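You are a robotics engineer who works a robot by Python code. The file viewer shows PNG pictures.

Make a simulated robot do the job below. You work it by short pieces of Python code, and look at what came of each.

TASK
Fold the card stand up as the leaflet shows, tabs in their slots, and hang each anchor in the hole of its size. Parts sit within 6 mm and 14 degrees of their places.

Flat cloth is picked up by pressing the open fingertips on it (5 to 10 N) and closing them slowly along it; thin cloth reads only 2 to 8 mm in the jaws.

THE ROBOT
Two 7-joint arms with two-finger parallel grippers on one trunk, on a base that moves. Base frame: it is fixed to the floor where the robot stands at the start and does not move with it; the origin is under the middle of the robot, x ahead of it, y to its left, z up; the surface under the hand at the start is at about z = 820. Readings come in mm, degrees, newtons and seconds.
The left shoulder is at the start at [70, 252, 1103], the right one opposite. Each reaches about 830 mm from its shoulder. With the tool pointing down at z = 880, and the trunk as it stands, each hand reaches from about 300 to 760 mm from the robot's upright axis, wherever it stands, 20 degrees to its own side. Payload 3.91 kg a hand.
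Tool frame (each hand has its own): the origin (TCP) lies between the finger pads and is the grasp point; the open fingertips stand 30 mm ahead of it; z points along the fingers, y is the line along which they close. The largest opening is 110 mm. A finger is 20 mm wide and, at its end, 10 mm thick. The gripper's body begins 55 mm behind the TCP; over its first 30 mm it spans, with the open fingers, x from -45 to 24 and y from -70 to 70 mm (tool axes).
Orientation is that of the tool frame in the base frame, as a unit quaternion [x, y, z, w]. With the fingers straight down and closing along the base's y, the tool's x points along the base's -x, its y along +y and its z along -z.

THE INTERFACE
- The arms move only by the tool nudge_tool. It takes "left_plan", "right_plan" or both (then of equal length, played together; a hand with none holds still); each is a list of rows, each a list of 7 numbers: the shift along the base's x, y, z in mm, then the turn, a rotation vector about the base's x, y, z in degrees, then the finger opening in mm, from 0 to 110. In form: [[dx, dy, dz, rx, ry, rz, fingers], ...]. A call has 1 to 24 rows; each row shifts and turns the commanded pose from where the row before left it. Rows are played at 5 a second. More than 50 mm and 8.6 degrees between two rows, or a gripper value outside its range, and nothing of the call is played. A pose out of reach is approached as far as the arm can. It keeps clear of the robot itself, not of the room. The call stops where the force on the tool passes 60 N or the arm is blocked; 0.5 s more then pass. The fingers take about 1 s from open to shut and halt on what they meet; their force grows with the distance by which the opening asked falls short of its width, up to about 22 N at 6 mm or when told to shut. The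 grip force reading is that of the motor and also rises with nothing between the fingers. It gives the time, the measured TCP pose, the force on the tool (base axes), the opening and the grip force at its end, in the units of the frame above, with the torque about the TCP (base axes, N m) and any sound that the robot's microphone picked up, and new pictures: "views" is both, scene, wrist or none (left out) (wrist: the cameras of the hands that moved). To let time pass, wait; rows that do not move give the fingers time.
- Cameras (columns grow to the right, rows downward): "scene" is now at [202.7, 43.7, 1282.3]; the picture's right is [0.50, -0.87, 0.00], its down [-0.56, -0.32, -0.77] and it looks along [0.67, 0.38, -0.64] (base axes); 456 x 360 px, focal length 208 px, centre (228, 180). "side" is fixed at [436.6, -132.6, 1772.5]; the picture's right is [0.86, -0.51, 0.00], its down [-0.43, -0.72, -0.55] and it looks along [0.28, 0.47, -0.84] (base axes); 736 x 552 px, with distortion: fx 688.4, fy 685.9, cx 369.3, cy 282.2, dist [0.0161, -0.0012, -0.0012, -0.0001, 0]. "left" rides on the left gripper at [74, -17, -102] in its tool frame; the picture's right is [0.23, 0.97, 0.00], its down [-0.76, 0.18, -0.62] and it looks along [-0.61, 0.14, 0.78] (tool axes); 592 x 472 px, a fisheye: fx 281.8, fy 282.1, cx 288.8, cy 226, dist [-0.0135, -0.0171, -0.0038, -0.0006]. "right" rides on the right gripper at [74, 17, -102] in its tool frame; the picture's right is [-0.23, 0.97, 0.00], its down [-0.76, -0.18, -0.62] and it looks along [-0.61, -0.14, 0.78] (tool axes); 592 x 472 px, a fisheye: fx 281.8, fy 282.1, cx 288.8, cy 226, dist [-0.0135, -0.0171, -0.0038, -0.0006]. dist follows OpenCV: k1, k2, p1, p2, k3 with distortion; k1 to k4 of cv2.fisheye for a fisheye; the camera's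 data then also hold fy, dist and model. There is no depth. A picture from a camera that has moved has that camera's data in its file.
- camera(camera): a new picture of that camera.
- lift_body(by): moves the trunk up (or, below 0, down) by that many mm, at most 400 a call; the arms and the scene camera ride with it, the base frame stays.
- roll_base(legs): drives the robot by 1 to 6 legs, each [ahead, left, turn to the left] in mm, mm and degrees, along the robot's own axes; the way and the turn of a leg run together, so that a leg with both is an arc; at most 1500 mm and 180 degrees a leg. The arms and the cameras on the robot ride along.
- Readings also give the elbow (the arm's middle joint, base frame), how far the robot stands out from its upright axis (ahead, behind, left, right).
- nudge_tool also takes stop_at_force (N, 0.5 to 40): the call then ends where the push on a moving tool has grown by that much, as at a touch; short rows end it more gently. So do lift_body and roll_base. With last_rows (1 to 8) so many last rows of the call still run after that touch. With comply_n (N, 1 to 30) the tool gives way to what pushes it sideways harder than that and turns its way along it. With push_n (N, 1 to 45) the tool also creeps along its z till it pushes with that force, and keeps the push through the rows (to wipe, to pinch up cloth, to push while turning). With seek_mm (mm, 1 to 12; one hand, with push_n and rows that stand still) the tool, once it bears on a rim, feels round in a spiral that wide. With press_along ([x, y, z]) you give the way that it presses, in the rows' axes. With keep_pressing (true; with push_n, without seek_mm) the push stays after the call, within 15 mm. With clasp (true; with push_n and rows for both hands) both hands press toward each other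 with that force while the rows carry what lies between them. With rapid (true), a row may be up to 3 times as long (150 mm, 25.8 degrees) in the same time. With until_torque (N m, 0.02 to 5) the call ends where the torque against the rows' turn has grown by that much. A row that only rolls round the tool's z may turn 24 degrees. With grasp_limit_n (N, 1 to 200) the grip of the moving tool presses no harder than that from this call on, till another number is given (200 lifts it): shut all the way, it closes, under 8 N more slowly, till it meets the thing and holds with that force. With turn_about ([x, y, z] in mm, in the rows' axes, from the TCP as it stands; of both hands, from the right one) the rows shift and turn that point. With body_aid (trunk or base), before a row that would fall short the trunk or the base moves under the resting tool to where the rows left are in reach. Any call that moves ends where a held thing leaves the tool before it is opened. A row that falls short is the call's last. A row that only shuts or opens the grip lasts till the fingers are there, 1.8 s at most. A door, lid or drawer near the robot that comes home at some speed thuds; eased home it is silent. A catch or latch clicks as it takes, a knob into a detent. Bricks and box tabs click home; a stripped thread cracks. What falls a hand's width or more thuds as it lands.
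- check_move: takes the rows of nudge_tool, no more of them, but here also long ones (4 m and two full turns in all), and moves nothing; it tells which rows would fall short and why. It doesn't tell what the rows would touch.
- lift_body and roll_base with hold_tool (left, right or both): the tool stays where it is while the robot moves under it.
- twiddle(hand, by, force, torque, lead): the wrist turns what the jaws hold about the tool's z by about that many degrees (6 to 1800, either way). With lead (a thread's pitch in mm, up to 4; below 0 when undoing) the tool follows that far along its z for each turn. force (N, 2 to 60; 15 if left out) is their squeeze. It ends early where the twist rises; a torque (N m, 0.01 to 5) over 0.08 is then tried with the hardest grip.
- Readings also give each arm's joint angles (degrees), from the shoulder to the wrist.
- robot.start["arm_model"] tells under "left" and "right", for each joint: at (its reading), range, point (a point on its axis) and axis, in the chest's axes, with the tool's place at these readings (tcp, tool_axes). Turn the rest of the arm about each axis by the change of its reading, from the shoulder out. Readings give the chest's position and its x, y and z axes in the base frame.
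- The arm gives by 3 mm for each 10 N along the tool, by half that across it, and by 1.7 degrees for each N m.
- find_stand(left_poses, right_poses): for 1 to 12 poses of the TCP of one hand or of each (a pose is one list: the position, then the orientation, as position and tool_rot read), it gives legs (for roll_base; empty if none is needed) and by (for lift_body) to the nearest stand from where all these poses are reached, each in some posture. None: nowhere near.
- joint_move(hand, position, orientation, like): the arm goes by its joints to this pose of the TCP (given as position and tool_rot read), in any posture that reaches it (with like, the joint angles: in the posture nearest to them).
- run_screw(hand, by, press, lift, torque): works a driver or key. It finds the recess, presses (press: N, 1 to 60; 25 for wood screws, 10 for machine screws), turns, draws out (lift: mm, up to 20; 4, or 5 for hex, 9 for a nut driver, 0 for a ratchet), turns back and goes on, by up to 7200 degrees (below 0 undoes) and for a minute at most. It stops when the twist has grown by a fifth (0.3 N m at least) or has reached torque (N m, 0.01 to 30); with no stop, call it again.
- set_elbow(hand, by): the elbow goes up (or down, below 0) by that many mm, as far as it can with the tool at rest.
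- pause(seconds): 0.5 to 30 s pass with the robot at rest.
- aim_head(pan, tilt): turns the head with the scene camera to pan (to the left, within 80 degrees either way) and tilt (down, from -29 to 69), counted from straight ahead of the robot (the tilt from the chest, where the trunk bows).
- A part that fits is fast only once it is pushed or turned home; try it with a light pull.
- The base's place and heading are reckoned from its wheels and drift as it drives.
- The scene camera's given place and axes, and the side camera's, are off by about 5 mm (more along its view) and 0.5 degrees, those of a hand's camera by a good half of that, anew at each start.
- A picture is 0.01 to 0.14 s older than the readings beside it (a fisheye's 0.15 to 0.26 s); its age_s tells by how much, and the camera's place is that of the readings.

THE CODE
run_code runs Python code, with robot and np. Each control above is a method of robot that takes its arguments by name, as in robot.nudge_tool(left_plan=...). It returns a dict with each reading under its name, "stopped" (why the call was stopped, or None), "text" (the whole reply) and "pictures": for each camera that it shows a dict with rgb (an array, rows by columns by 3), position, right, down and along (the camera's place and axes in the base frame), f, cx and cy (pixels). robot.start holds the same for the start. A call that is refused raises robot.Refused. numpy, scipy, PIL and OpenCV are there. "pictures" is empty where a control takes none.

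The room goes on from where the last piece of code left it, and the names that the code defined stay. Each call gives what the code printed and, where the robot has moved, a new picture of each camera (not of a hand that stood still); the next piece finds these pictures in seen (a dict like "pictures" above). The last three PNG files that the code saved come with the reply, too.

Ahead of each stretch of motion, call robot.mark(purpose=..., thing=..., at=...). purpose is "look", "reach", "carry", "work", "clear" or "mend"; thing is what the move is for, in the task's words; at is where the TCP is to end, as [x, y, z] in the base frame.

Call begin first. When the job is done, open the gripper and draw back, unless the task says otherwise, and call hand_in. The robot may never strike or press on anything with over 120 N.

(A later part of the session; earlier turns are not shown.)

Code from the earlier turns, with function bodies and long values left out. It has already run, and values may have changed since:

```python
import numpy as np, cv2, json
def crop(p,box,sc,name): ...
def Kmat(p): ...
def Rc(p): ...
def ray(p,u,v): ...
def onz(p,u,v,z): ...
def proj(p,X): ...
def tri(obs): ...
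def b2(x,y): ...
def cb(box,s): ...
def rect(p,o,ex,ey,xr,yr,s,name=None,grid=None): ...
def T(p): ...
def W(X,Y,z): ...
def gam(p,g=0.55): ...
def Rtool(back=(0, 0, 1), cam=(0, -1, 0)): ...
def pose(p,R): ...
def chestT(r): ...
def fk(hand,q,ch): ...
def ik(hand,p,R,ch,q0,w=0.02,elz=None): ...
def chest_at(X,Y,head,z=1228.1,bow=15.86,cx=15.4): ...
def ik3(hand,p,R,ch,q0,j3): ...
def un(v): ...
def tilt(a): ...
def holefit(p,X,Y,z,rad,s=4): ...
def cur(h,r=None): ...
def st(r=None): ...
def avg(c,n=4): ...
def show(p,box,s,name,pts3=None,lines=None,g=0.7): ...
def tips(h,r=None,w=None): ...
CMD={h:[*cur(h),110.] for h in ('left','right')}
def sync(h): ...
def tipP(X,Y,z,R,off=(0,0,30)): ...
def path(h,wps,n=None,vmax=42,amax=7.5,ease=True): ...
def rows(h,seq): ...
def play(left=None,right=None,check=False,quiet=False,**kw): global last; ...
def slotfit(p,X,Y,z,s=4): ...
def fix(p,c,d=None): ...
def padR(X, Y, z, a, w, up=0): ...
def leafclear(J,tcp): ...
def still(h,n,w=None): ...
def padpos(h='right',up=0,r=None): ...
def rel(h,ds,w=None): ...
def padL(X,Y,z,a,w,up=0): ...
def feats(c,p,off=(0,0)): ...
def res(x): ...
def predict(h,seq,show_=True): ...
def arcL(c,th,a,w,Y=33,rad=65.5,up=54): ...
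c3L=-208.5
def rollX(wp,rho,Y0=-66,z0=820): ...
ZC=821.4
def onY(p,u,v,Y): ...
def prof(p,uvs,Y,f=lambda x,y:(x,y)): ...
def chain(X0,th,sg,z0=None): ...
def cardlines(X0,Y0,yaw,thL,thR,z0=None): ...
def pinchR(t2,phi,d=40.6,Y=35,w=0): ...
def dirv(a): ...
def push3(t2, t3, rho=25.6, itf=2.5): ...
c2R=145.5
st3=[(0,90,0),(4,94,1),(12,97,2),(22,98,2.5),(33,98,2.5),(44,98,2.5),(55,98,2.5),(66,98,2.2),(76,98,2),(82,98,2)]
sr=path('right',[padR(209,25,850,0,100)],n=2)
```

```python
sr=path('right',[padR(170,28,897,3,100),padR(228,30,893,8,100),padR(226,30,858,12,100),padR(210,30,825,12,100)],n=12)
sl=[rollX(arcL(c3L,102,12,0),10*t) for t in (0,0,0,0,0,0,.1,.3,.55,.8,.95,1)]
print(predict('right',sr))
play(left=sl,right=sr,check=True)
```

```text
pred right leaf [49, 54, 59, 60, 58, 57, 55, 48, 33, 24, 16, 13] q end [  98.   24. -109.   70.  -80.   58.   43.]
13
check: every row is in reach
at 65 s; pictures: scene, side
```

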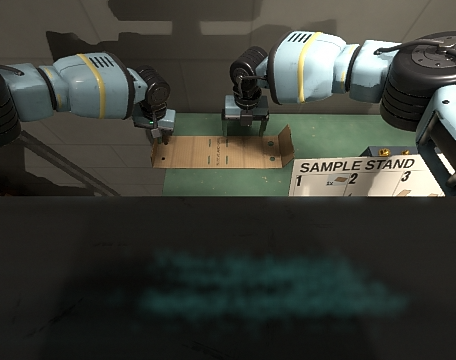

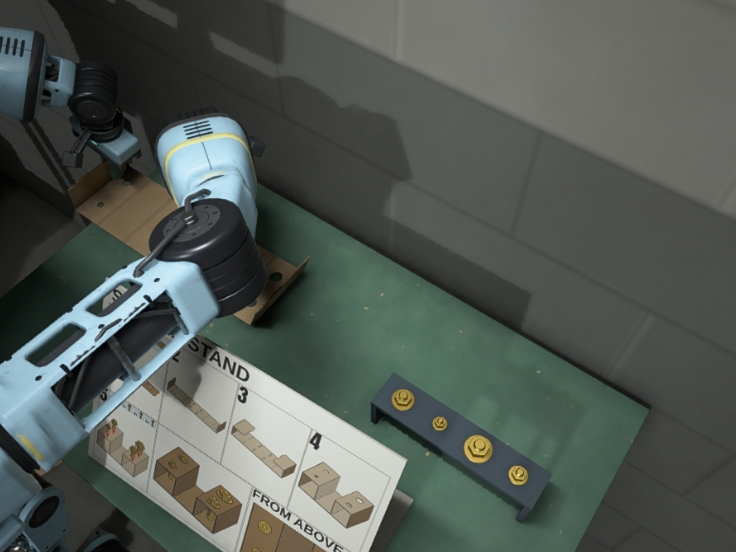

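```python
robot.mark(purpose="mend",thing="right wing, from outside (step 3)",at=list(map(float,sr[-1][0])))
last=robot.set_elbow(hand='right',by=35); st()
sr=path('right',[padR(170,28,897,3,100),padR(231,30,894,8,100),padR(226,30,858,12,100),padR(210,30,825,12,100)],n=12)
if predict('right',sr)>15:
    play(left=sl,right=sr); print(padpos())
    pr=fix(avg('right'),'right'); ps=fix(avg('scene'),'scene')
    show(pr,(50,0,450,290),3,'a.png'); show(ps,(130,80,310,190),8,'b.png')
```

```text
t 66.3 stopped None
L tcp [-200.1   31.3  861.2] tip [-206.6   31.2  831.9] back [0.216 0.004 0.976] F [-0.7  0.5  0.3] M [-0.04 -0.02  0.03] w 2.6 22.0 q [ 101.   24. -115.   70.   86.  -73.   48.]
R tcp [ 77.2  23.5 905.3] tip [ 77.1  23.5 875.3] back [ 0.004 -0.001  1.   ] F [0.7 0.  0.3] M [ 0.02 -0.01  0.  ] w 100.6 0.1 q [ 110.    4. -125.   65.  -69.   61.   54.]
R elbow [ 284.  -160.  1232.6] leaf [75, 79, 171] chest [73.8, 390.1, 1228.1]
pred right leaf [77, 83, 89, 91, 92, 92, 91, 84, 67, 57, 48, 44] q end [ 105.   21. -122.   70.  -68.   51.   40.]
t 69.1 stopped None
L tcp [-200.1   21.9  877.8] tip [-206.5   26.8  848.9] back [ 0.212 -0.163  0.964] F [ 0.4 -0.5  1.6] M [-0.03 -0.02 -0.03] w 2.6 22.3 q [ 104.   30. -116.   84.   75.  -68.   62.]
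R tcp [167.5  31.4 864.7] tip [161.1  31.3 835.4] back [0.214 0.005 0.977] F [ 0.6  0.4 -1. ] M [ 0.02 -0.02  0.03] w 100.6 0.0 q [ 105.   21. -122.   70.  -67.   51.   40.]
R elbow [ 381.1 -174.  1202.2] leaf [47, 45, 166] chest [74.1, 390.0, 1228.0]
  * left joints allow a turn about the tool's z of [230.0, -110.0]
  * right joints allow a turn about the tool's z of [140.0, -210.0]
[210.3  31.5 824.6]
at 69 s; pictures: scene, right, left, side, a.png, b.png
```

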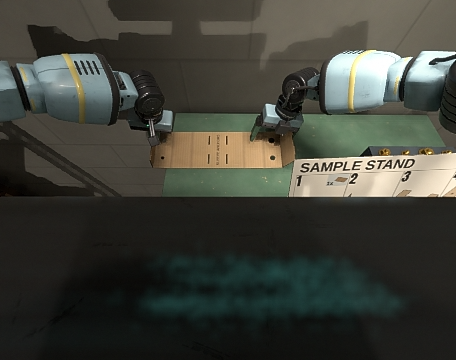

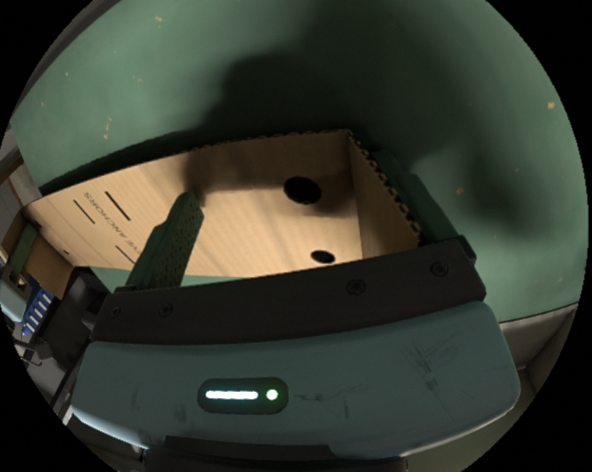

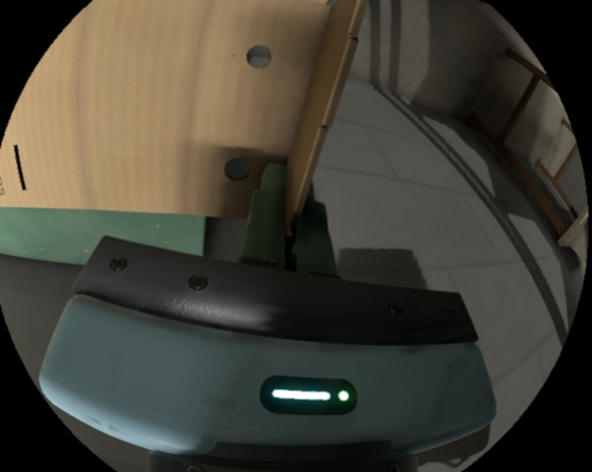

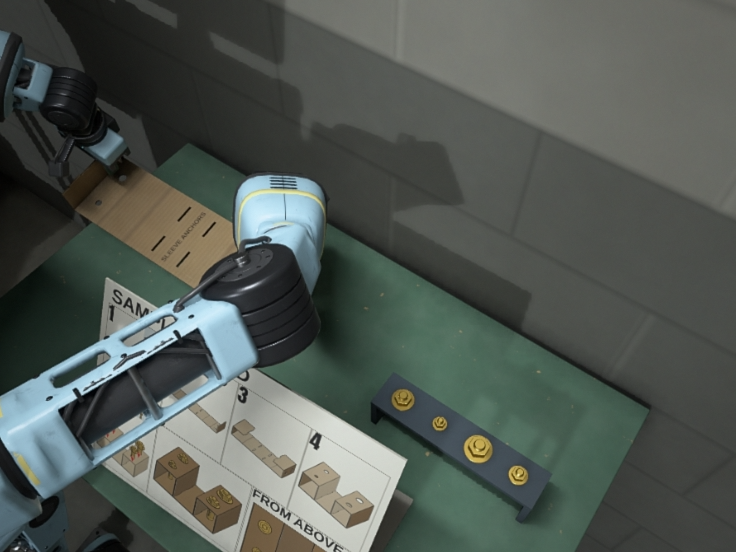

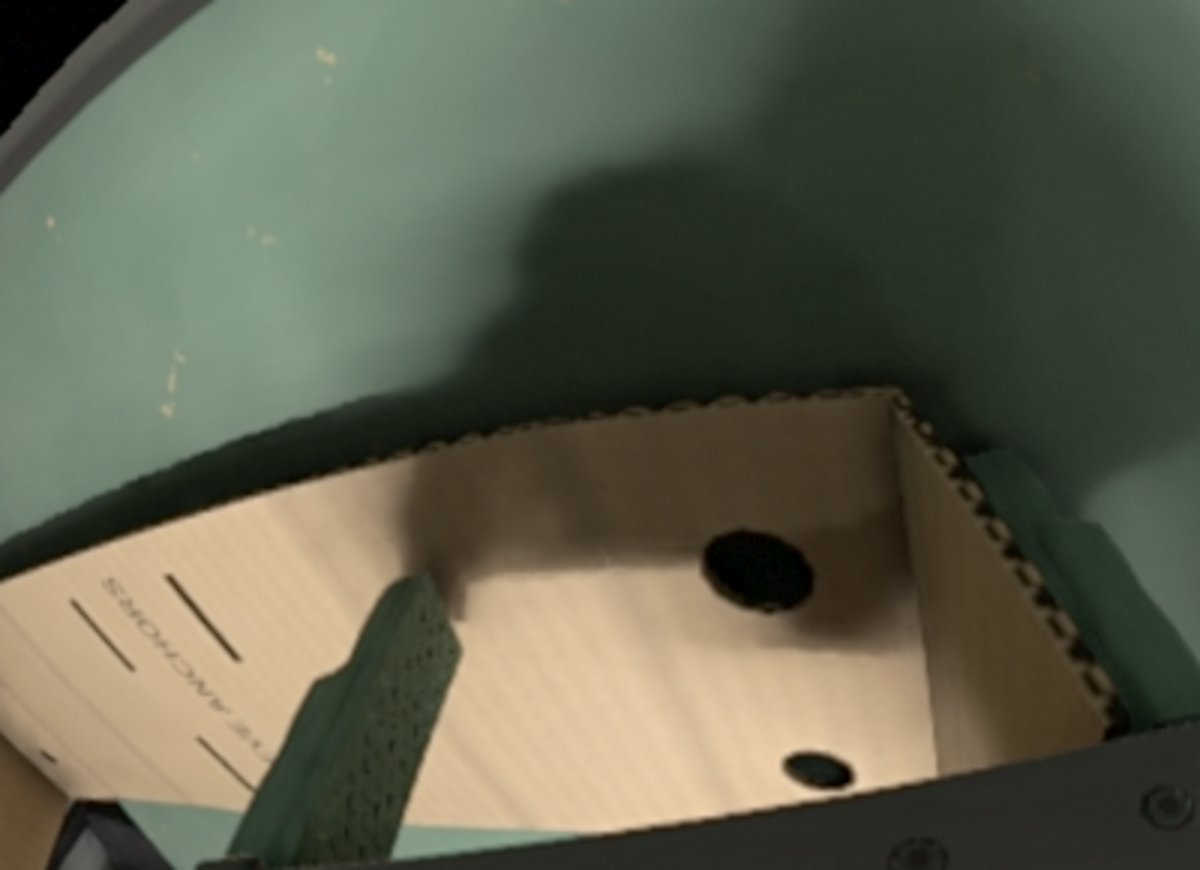

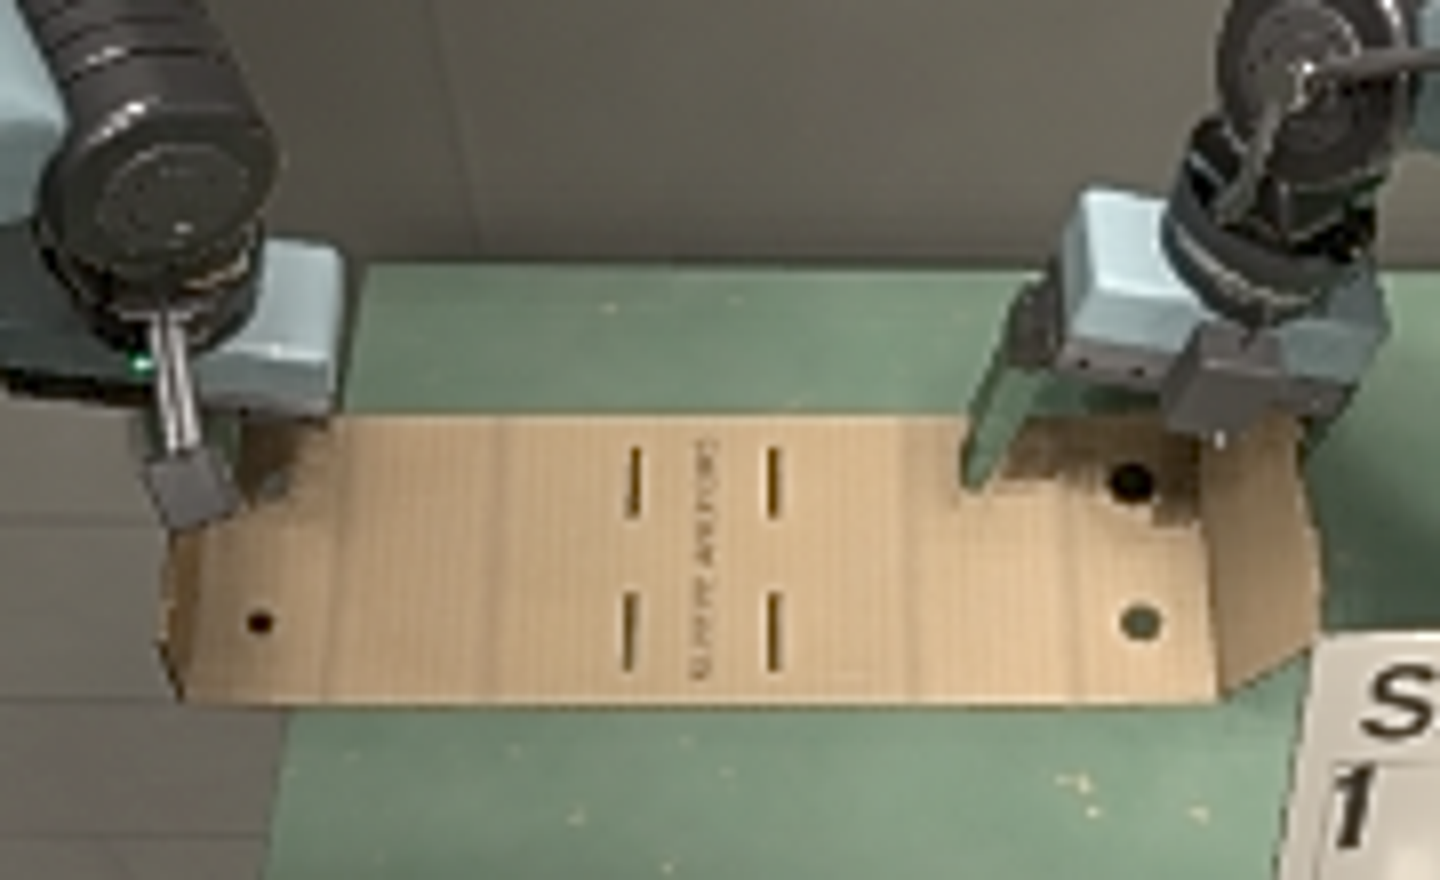

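```python
c2R=147.0
pl_=[(2,1,-2),(2,1,3),(7,.8,3),(14,.55,3),(22,.3,3),(31,.1,3),(40,0,3),(50,0,3),(61,0,2),(72,0,2),(82,0,1.5),(88,0,1.5)]
sr=[padR(c2R+56*np.cos(np.radians(t2))+1.4-i,30,ZC+56*np.sin(np.radians(t2))+17*t,np.interp(t2,[30,88],[12,0]),100,up=16) for t2,t,i in pl_]
sl=[rollX(arcL(c3L,102,12,0),10*t) for t2,t,i in pl_]
if predict('right',sr)>15 and play(left=sl,right=sr,check=True):
    robot.mark(purpose="work",thing="right wing, second crease (step 3)",at=list(map(float,sr[-1][0])))
    play(left=sl,right=sr); print(padpos())
    pr=fix(avg('right'),'right'); ps=fix(avg('scene'),'scene')
    ln=cardlines(-2,-1,0,(0,0,102),(0,88,70))
    show(pr,(50,0,450,290),3,'a.png',lines=ln); show(ps,(130,80,310,190),8,'b.png',lines=ln)
```

```text
pred right leaf [47, 46, 47, 49, 51, 54, 59, 64, 66, 67, 66, 64] q end [ 108.    7. -124.   64.  -71.   61.   52.]
check: every row is in reach
t 71.8 stopped None
L tcp [-200.2   30.   861.5] tip [-206.7   29.8  832.2] back [0.216 0.004 0.976] F [-2.9 -0.5  0.6] M [ 0.07  0.   -0.03] w 2.6 22.2 q [ 100.   25. -114.   70.   85.  -73.   48.]
R tcp [ 99.6  32.3 892.8] tip [ 99.3  32.4 862.8] back [ 0.008 -0.002  1.   ] F [0.7 0.6 0.2] M [-0.   -0.08  0.02] w 100.8 1.1 q [ 109.    6. -125.   64.  -70.   60.   52.]
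R elbow [ 297.2 -159.8 1224.6] leaf [68, 71, 171] chest [73.9, 390.5, 1228.0]
  * left joints allow a turn about the tool's z of [220.0, -120.0]
  * right joints allow a turn about the tool's z of [130.0, -220.0]
[149.7  32.5 862.4]
at 72 s; pictures: scene, right, left, side, a.png, b.png
```

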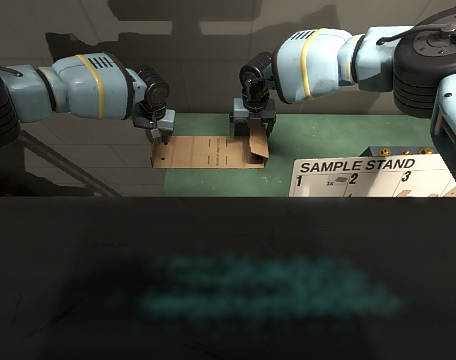

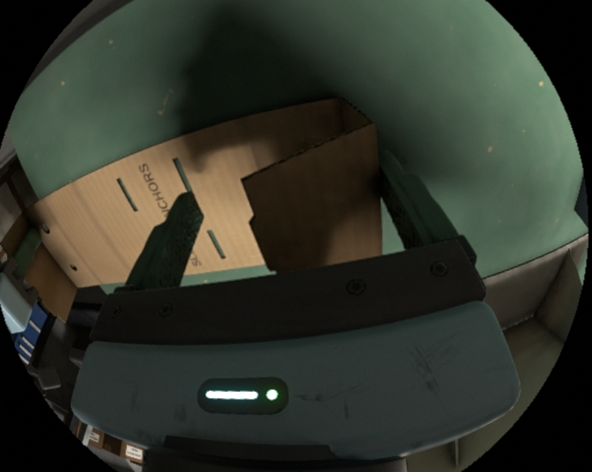

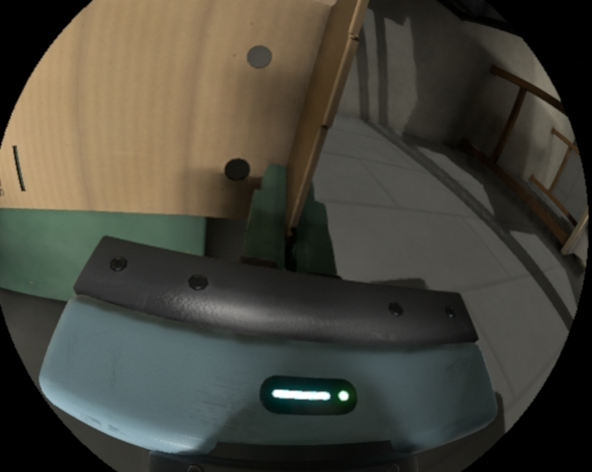

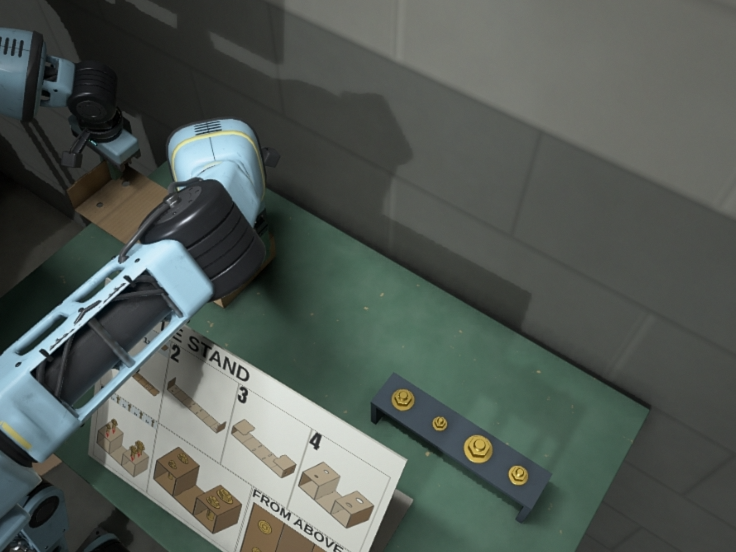

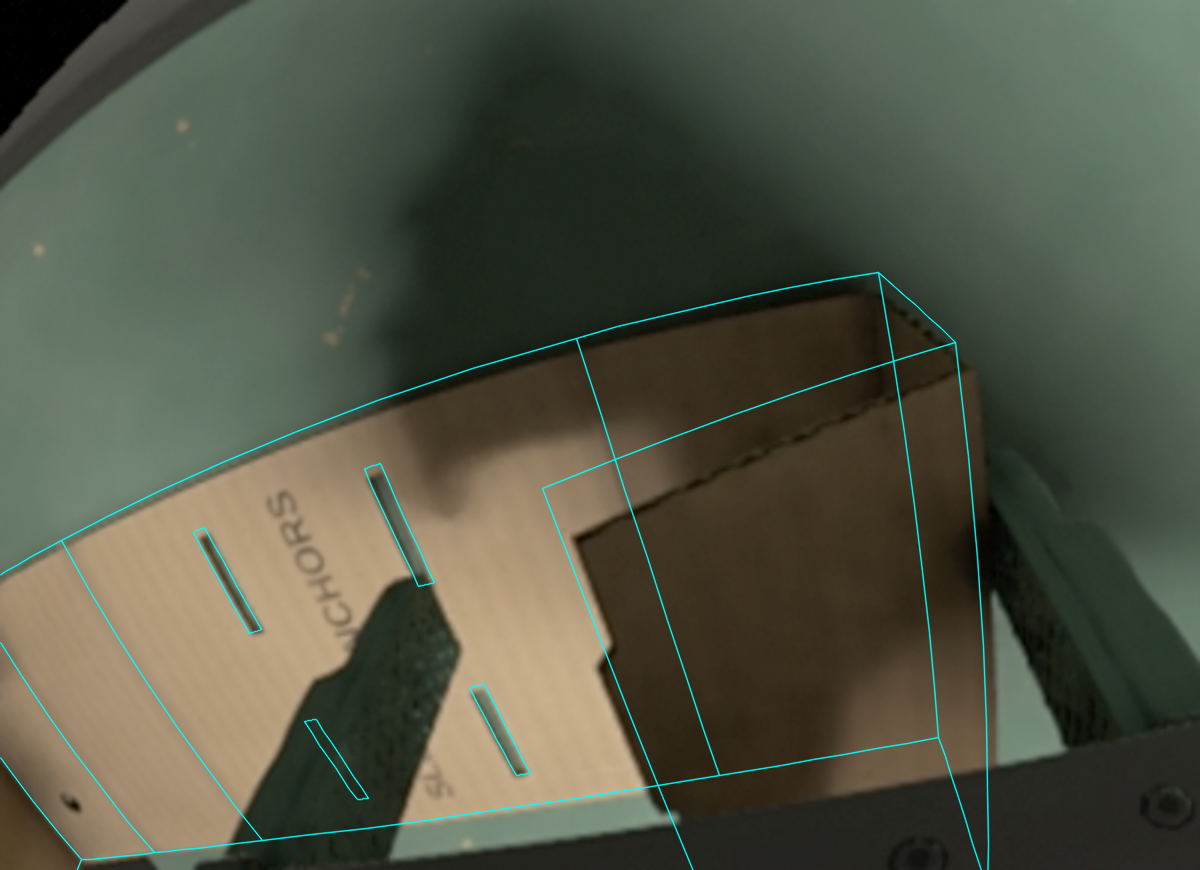

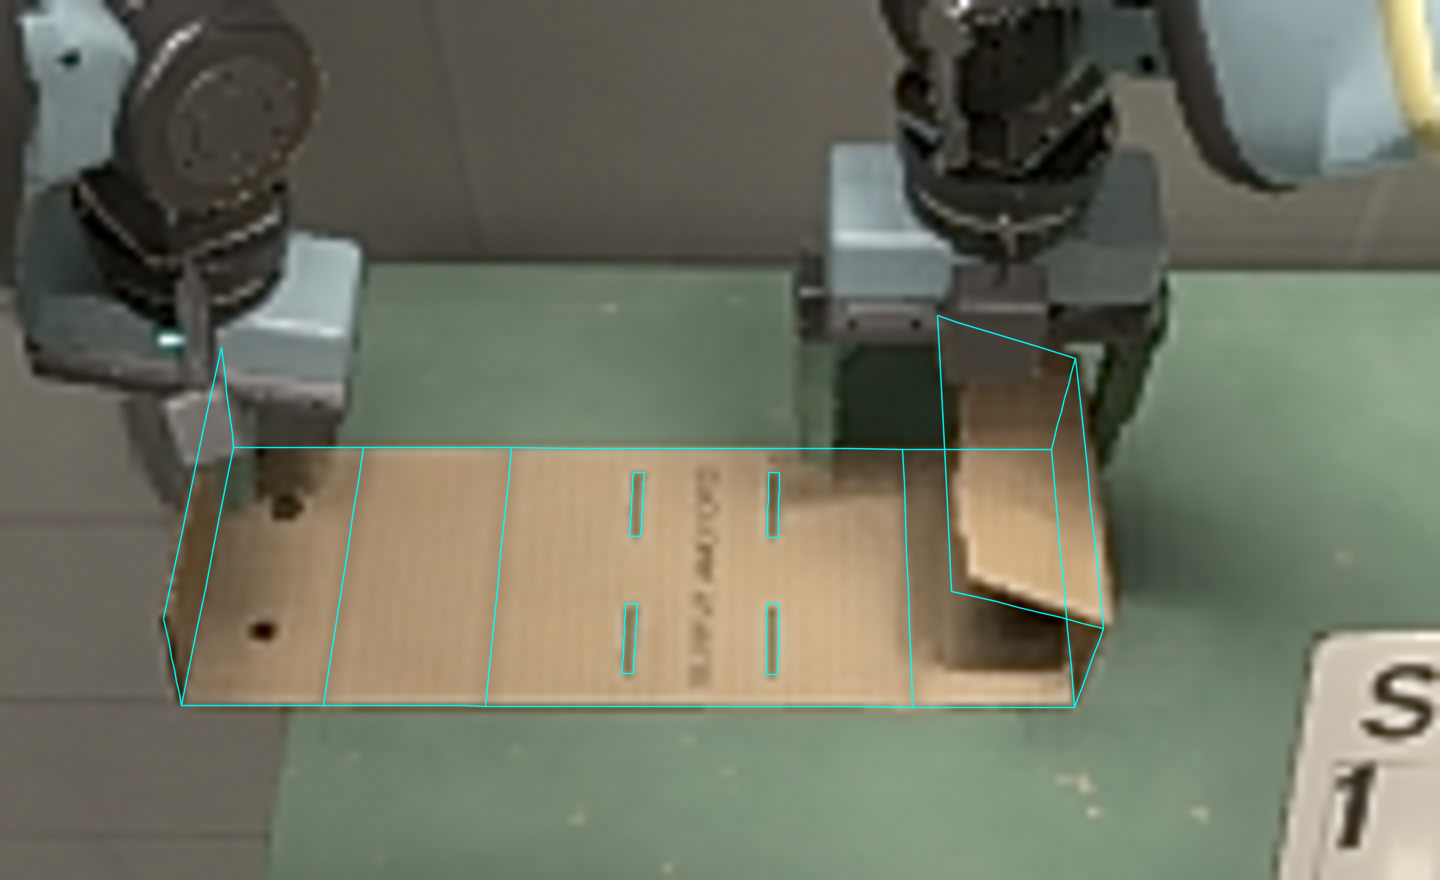

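```python
def overR(t2,rho=38,c=146.,Y=30,w=100):
    q=rho*dirv(t2)+0.5*dirv(t2-90); return padR(c+q[0],Y,ZC+q[1],0,w)
sr=[overR(t,r) for t,r in ((94,40),(105,39),(118,38),(131,38),(141,38),(146,38),(146,38),(138,38),(120,38),(100,38),(82,38),(72,39))]
if predict('right',sr)>15 and play(right=sr,check=True):
    play(right=sr); print(padpos())
    pr=fix(avg('right'),'right'); ps=fix(avg('scene'),'scene')
    ln=cardlines(-2,-2,0,(0,0,102),(0,82,66))
    show(pr,(50,0,450,290),3,'a.png',lines=ln); show(ps,(130,80,310,190),8,'b.png',lines=ln)
```

```text
pred right leaf [64, 61, 57, 53, 49, 47, 47, 50, 57, 62, 63, 64] q end [ 108.    8. -124.   66.  -72.   61.   52.]
check: every row is in reach
t 74.6 stopped None
L tcp [-200.1   31.3  861.8] tip [-206.5   31.2  832.5] back [0.212 0.005 0.977] F [0.3 0.7 0. ] M [-0.05 -0.04  0.01] w 2.6 22.2 q [ 100.   24. -114.   69.   85.  -73.   48.]
R tcp [108.7  30.  889.4] tip [108.3  30.  859.4] back [ 0.012 -0.002  1.   ] F [0.6 0.6 0.7] M [ 0.03 -0.01  0.  ] w 100.4 0.3 q [ 109.    7. -127.   65.  -69.   59.   51.]
R elbow [ 303.8 -162.4 1227. ] leaf [70, 73, 166] chest [72.1, 388.7, 1229.3]
  * right joints allow a turn about the tool's z of [130.0, -220.0]
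[158.5  30.1 858.8]
at 75 s; pictures: scene, right, side, a.png, b.png
```

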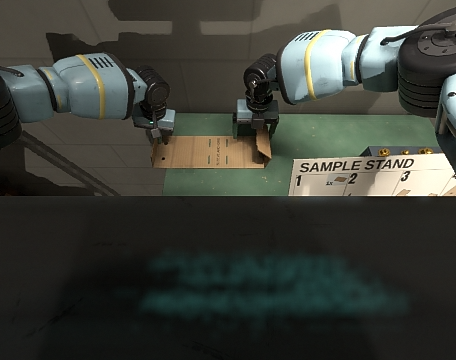

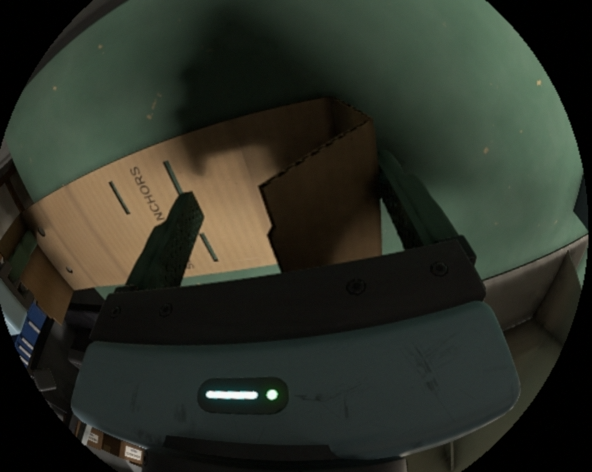

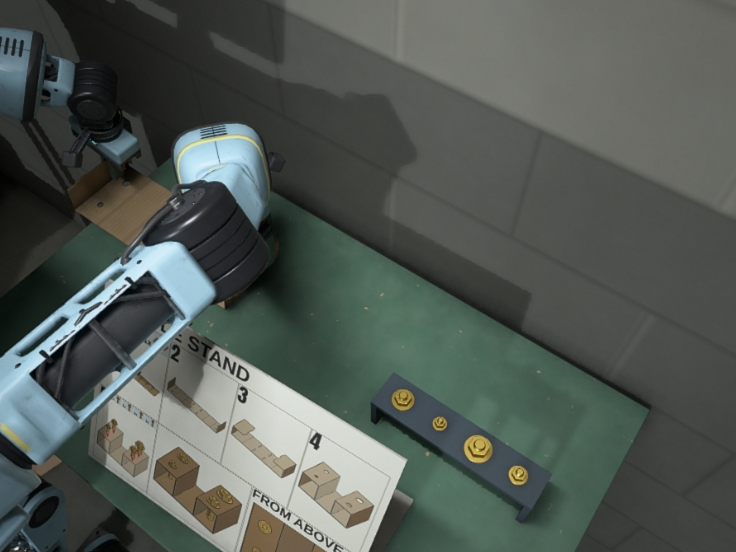

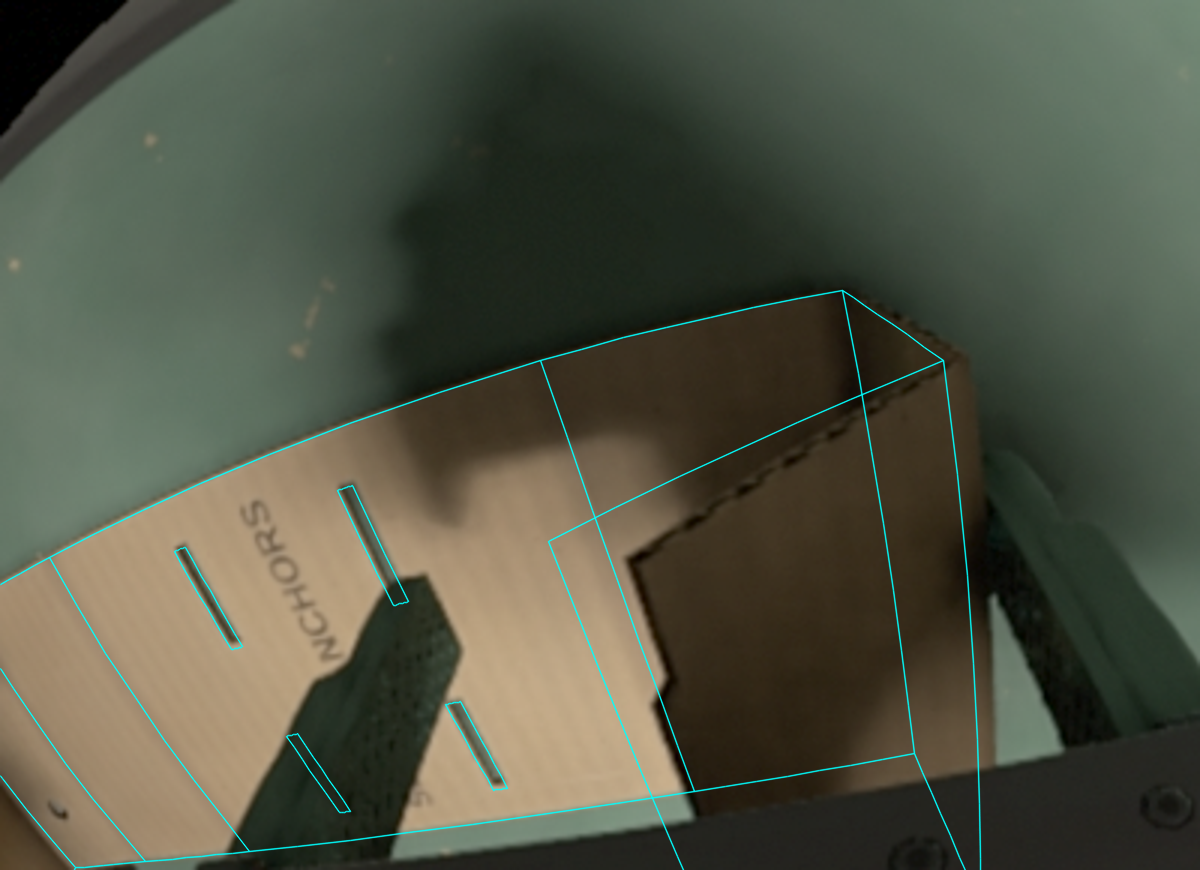

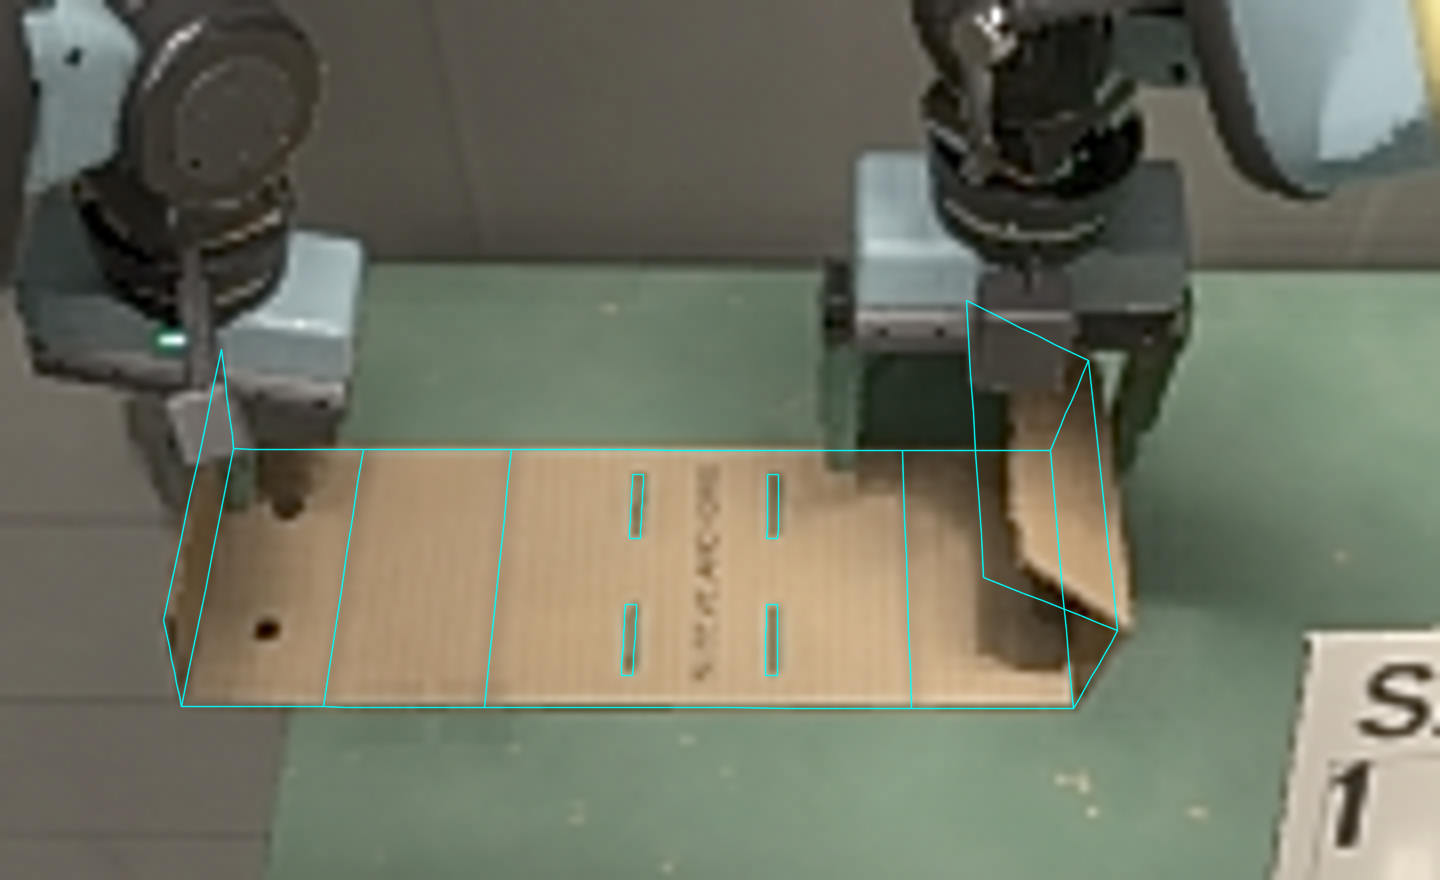

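```python
sl=path('left',[arcL(c3L-28,96,6,0)],n=8)
sr=path('right',[padR(152,10,850,7,90),padR(130,-30,828,14,70),padR(120.5,-32,823.5,14,68)],n=8)
if predict('right',sr)>15 and play(left=sl,right=sr,check=True):
    robot.mark(purpose="carry",thing="card, slid to fold the left wing",at=list(map(float,sl[-1][0])))
    play(left=sl,right=sr); print(padpos())
    pr=fix(avg('right'),'right'); ps=fix(avg('scene'),'scene'); pl=fix(avg('left'),'left')
    ln=cardlines(-30,-2,0,(0,0,96),(0,76,60))
    show(pr,(50,0,450,290),3,'a.png',lines=ln); show(ps,(110,80,290,190),8,'b.png',lines=ln); show(pl,(0,0,400,290),3,'c.png',lines=ln)
```

```text
pred right leaf [64, 65, 66, 66, 57, 46, 41, 41] q end [ 106.   18. -124.   84.  -77.   44.   59.]
check: every row is in reach
t 77.3 stopped None
L tcp [-232.7   33.3  862. ] tip [-236.2   33.1  832.2] back [0.117 0.004 0.993] F [-1.5  0.8 -0.3] M [-0.02 -0.04  0.  ] w 2.6 22.3 q [ 100.   31. -113.   71.   88.  -69.   42.]
R tcp [ 94.6 -31.2 861.7] tip [ 87.3 -31.2 832.6] back [0.245 0.    0.969] F [-0.1 -1.  -0.1] M [ 0.01 -0.   -0.02] w 69.6 0.2 q [ 108.   17. -126.   84.  -74.   42.   58.]
R elbow [ 356.5 -168.4 1219.3] leaf [63, 44, 108] chest [72.7, 390.4, 1229.0]
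  * left joints allow a turn about the tool's z of [210.0, -130.0]
  * right joints allow a turn about the tool's z of [130.0, -230.0]
[121.  -31.1 824.1]
at 77 s; pictures: scene, right, left, side, a.png, b.png, c.png
```

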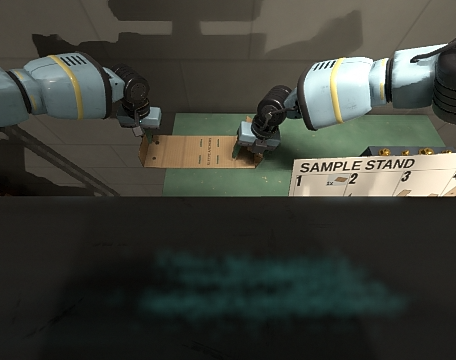

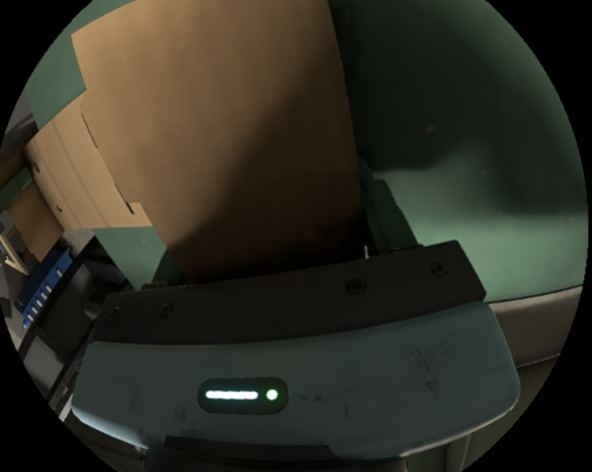

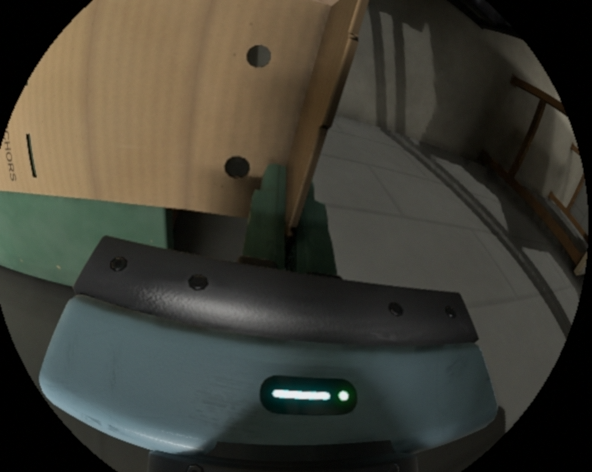

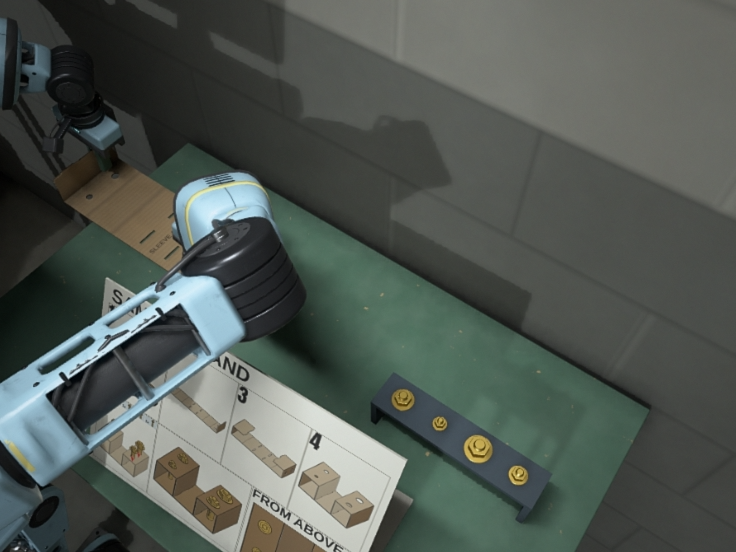

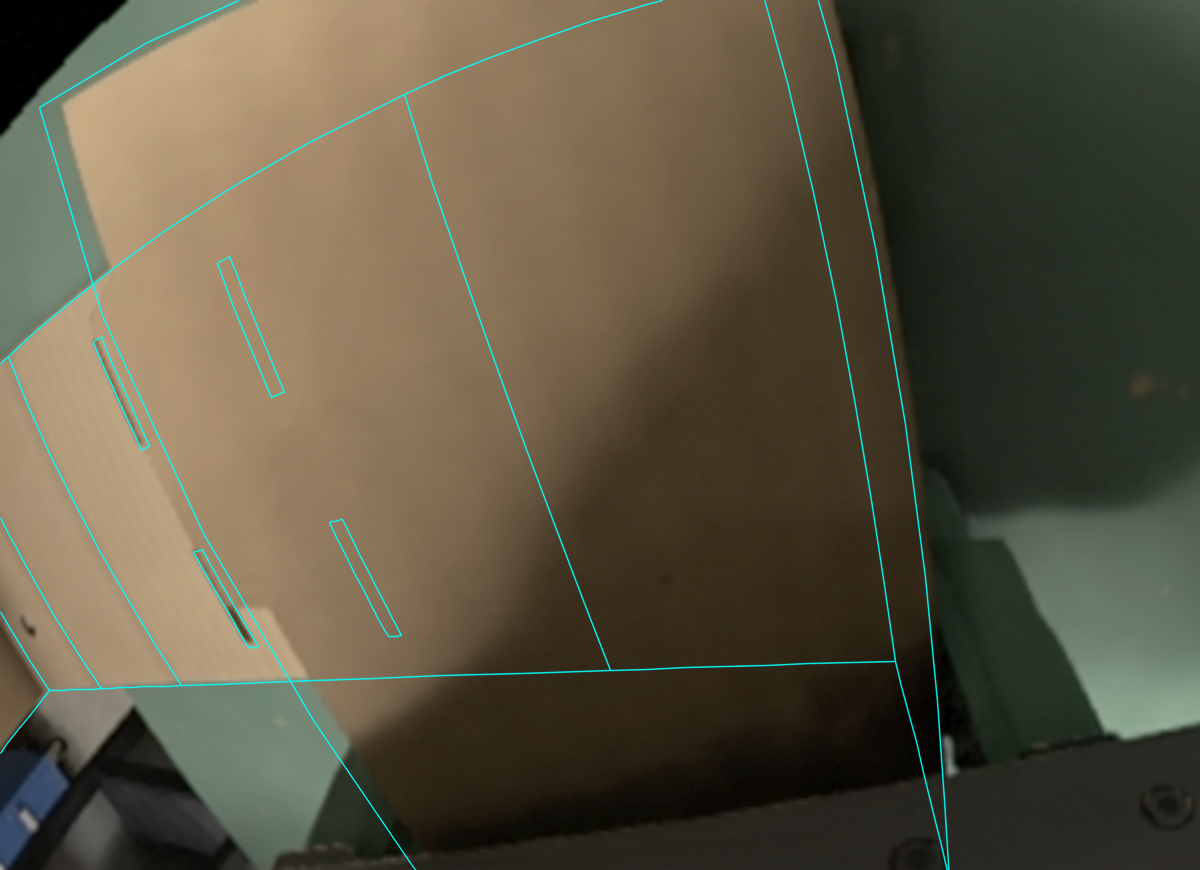

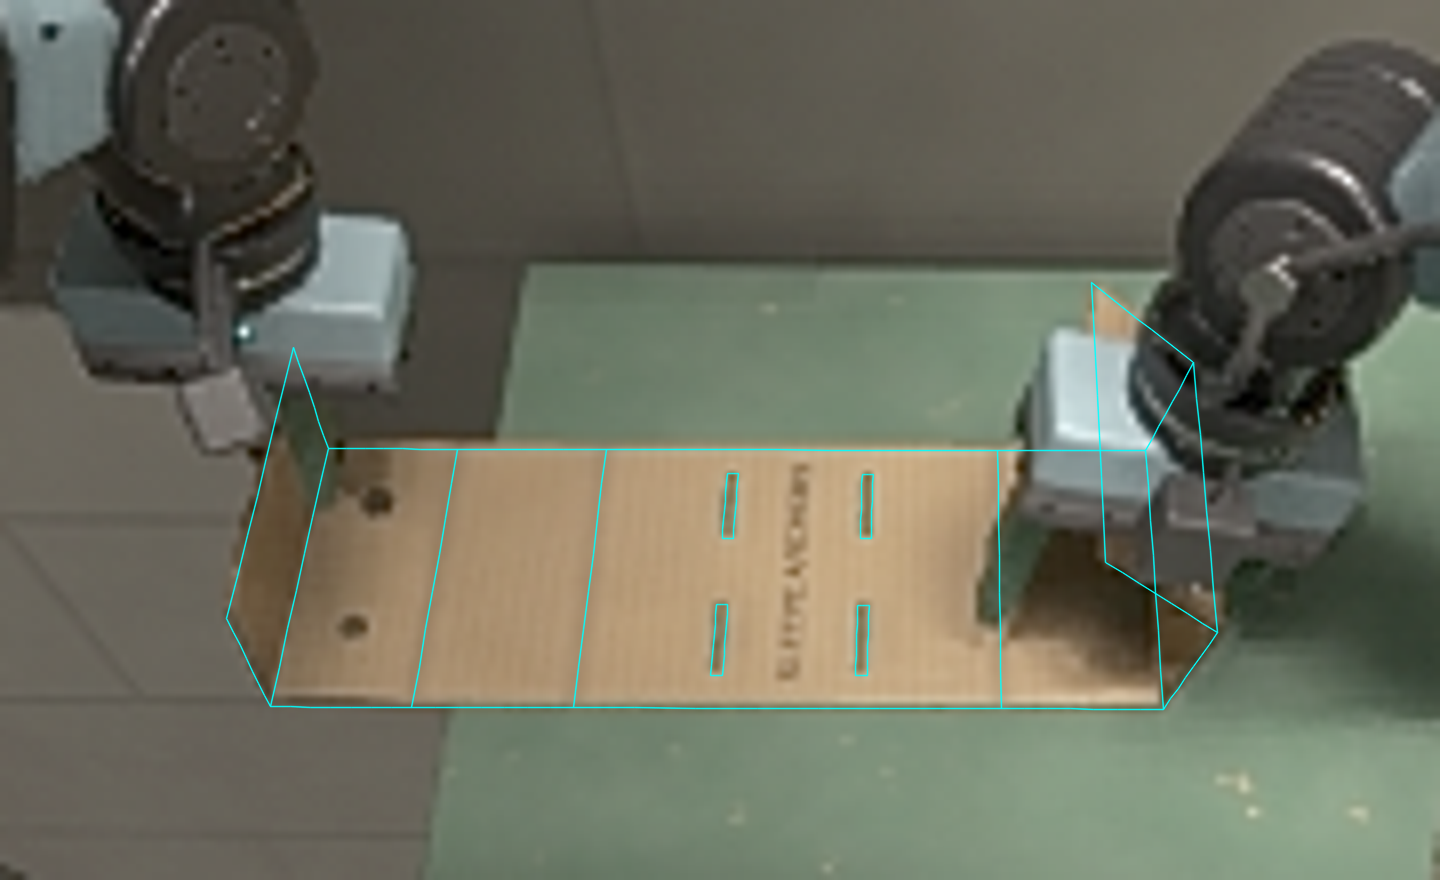

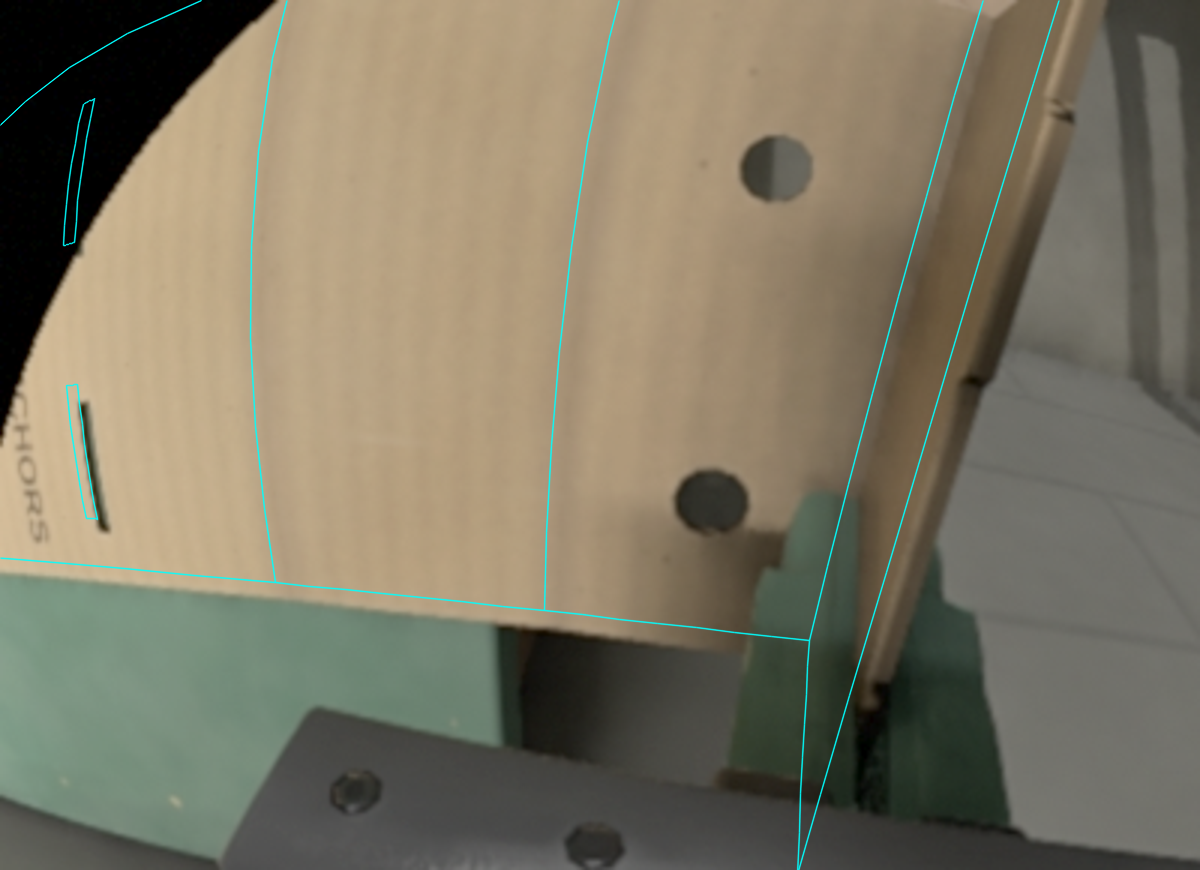

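```python
R6=Rtool(tilt(3),(0,-1,0))
sl=[[CMD['left'][0],CMD['left'][1],25],[tipP(-237,33,833,R6),R6,50],padL(-276,33,834,0,76),padL(-287,31,833,-3,100)]
save=CMD['left']; CMD['left']=sl[-1]
sl+=path('left',[padL(-277,-20,822,-12,100),padL(-264,-32,808,-14,100),padL(-243,-32,806,-14,100)],n=7); CMD['left']=save
if play(left=sl,check=True):
    robot.mark(purpose="reach",thing="left wing, from outside (step 3)",at=list(map(float,sl[-1][0])))
    play(left=sl); print(padpos('left'))
    ps=fix(avg('scene'),'scene'); pl=fix(avg('left'),'left')
    ln=cardlines(-32,-1,0,(0,0,70),(0,76,60))
    show(ps,(110,80,290,190),8,'b.png',lines=ln); show(pl,(50,0,500,320),3,'c.png',lines=ln)
```

```text
check: every row is in reach
t 80.0 stopped None
L tcp [-203.4  -33.9  847.5] tip [-196.3  -34.   818.3] back [-0.234  0.005  0.972] F [-0.6  0.4 -0.1] M [0.   0.03 0.03] w 100.0 0.3 q [  95.   44. -107.   88.   94.  -56.   42.]
R tcp [ 94.9 -31.2 861.6] tip [ 87.5 -31.2 832.5] back [0.245 0.    0.969] F [ 0.6 -0.6  1.1] M [-0.04 -0.01  0.01] w 69.6 0.3 q [ 108.   17. -126.   84.  -74.   42.   58.]
R elbow [ 356.6 -168.2 1219.2] leaf [63, 44, 108] chest [72.9, 390.4, 1228.7]
  * left joints allow a turn about the tool's z of [210.0, -130.0]
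[-244.9  -34.6  806.6]
at 80 s; pictures: scene, left, side, b.png, c.png
```

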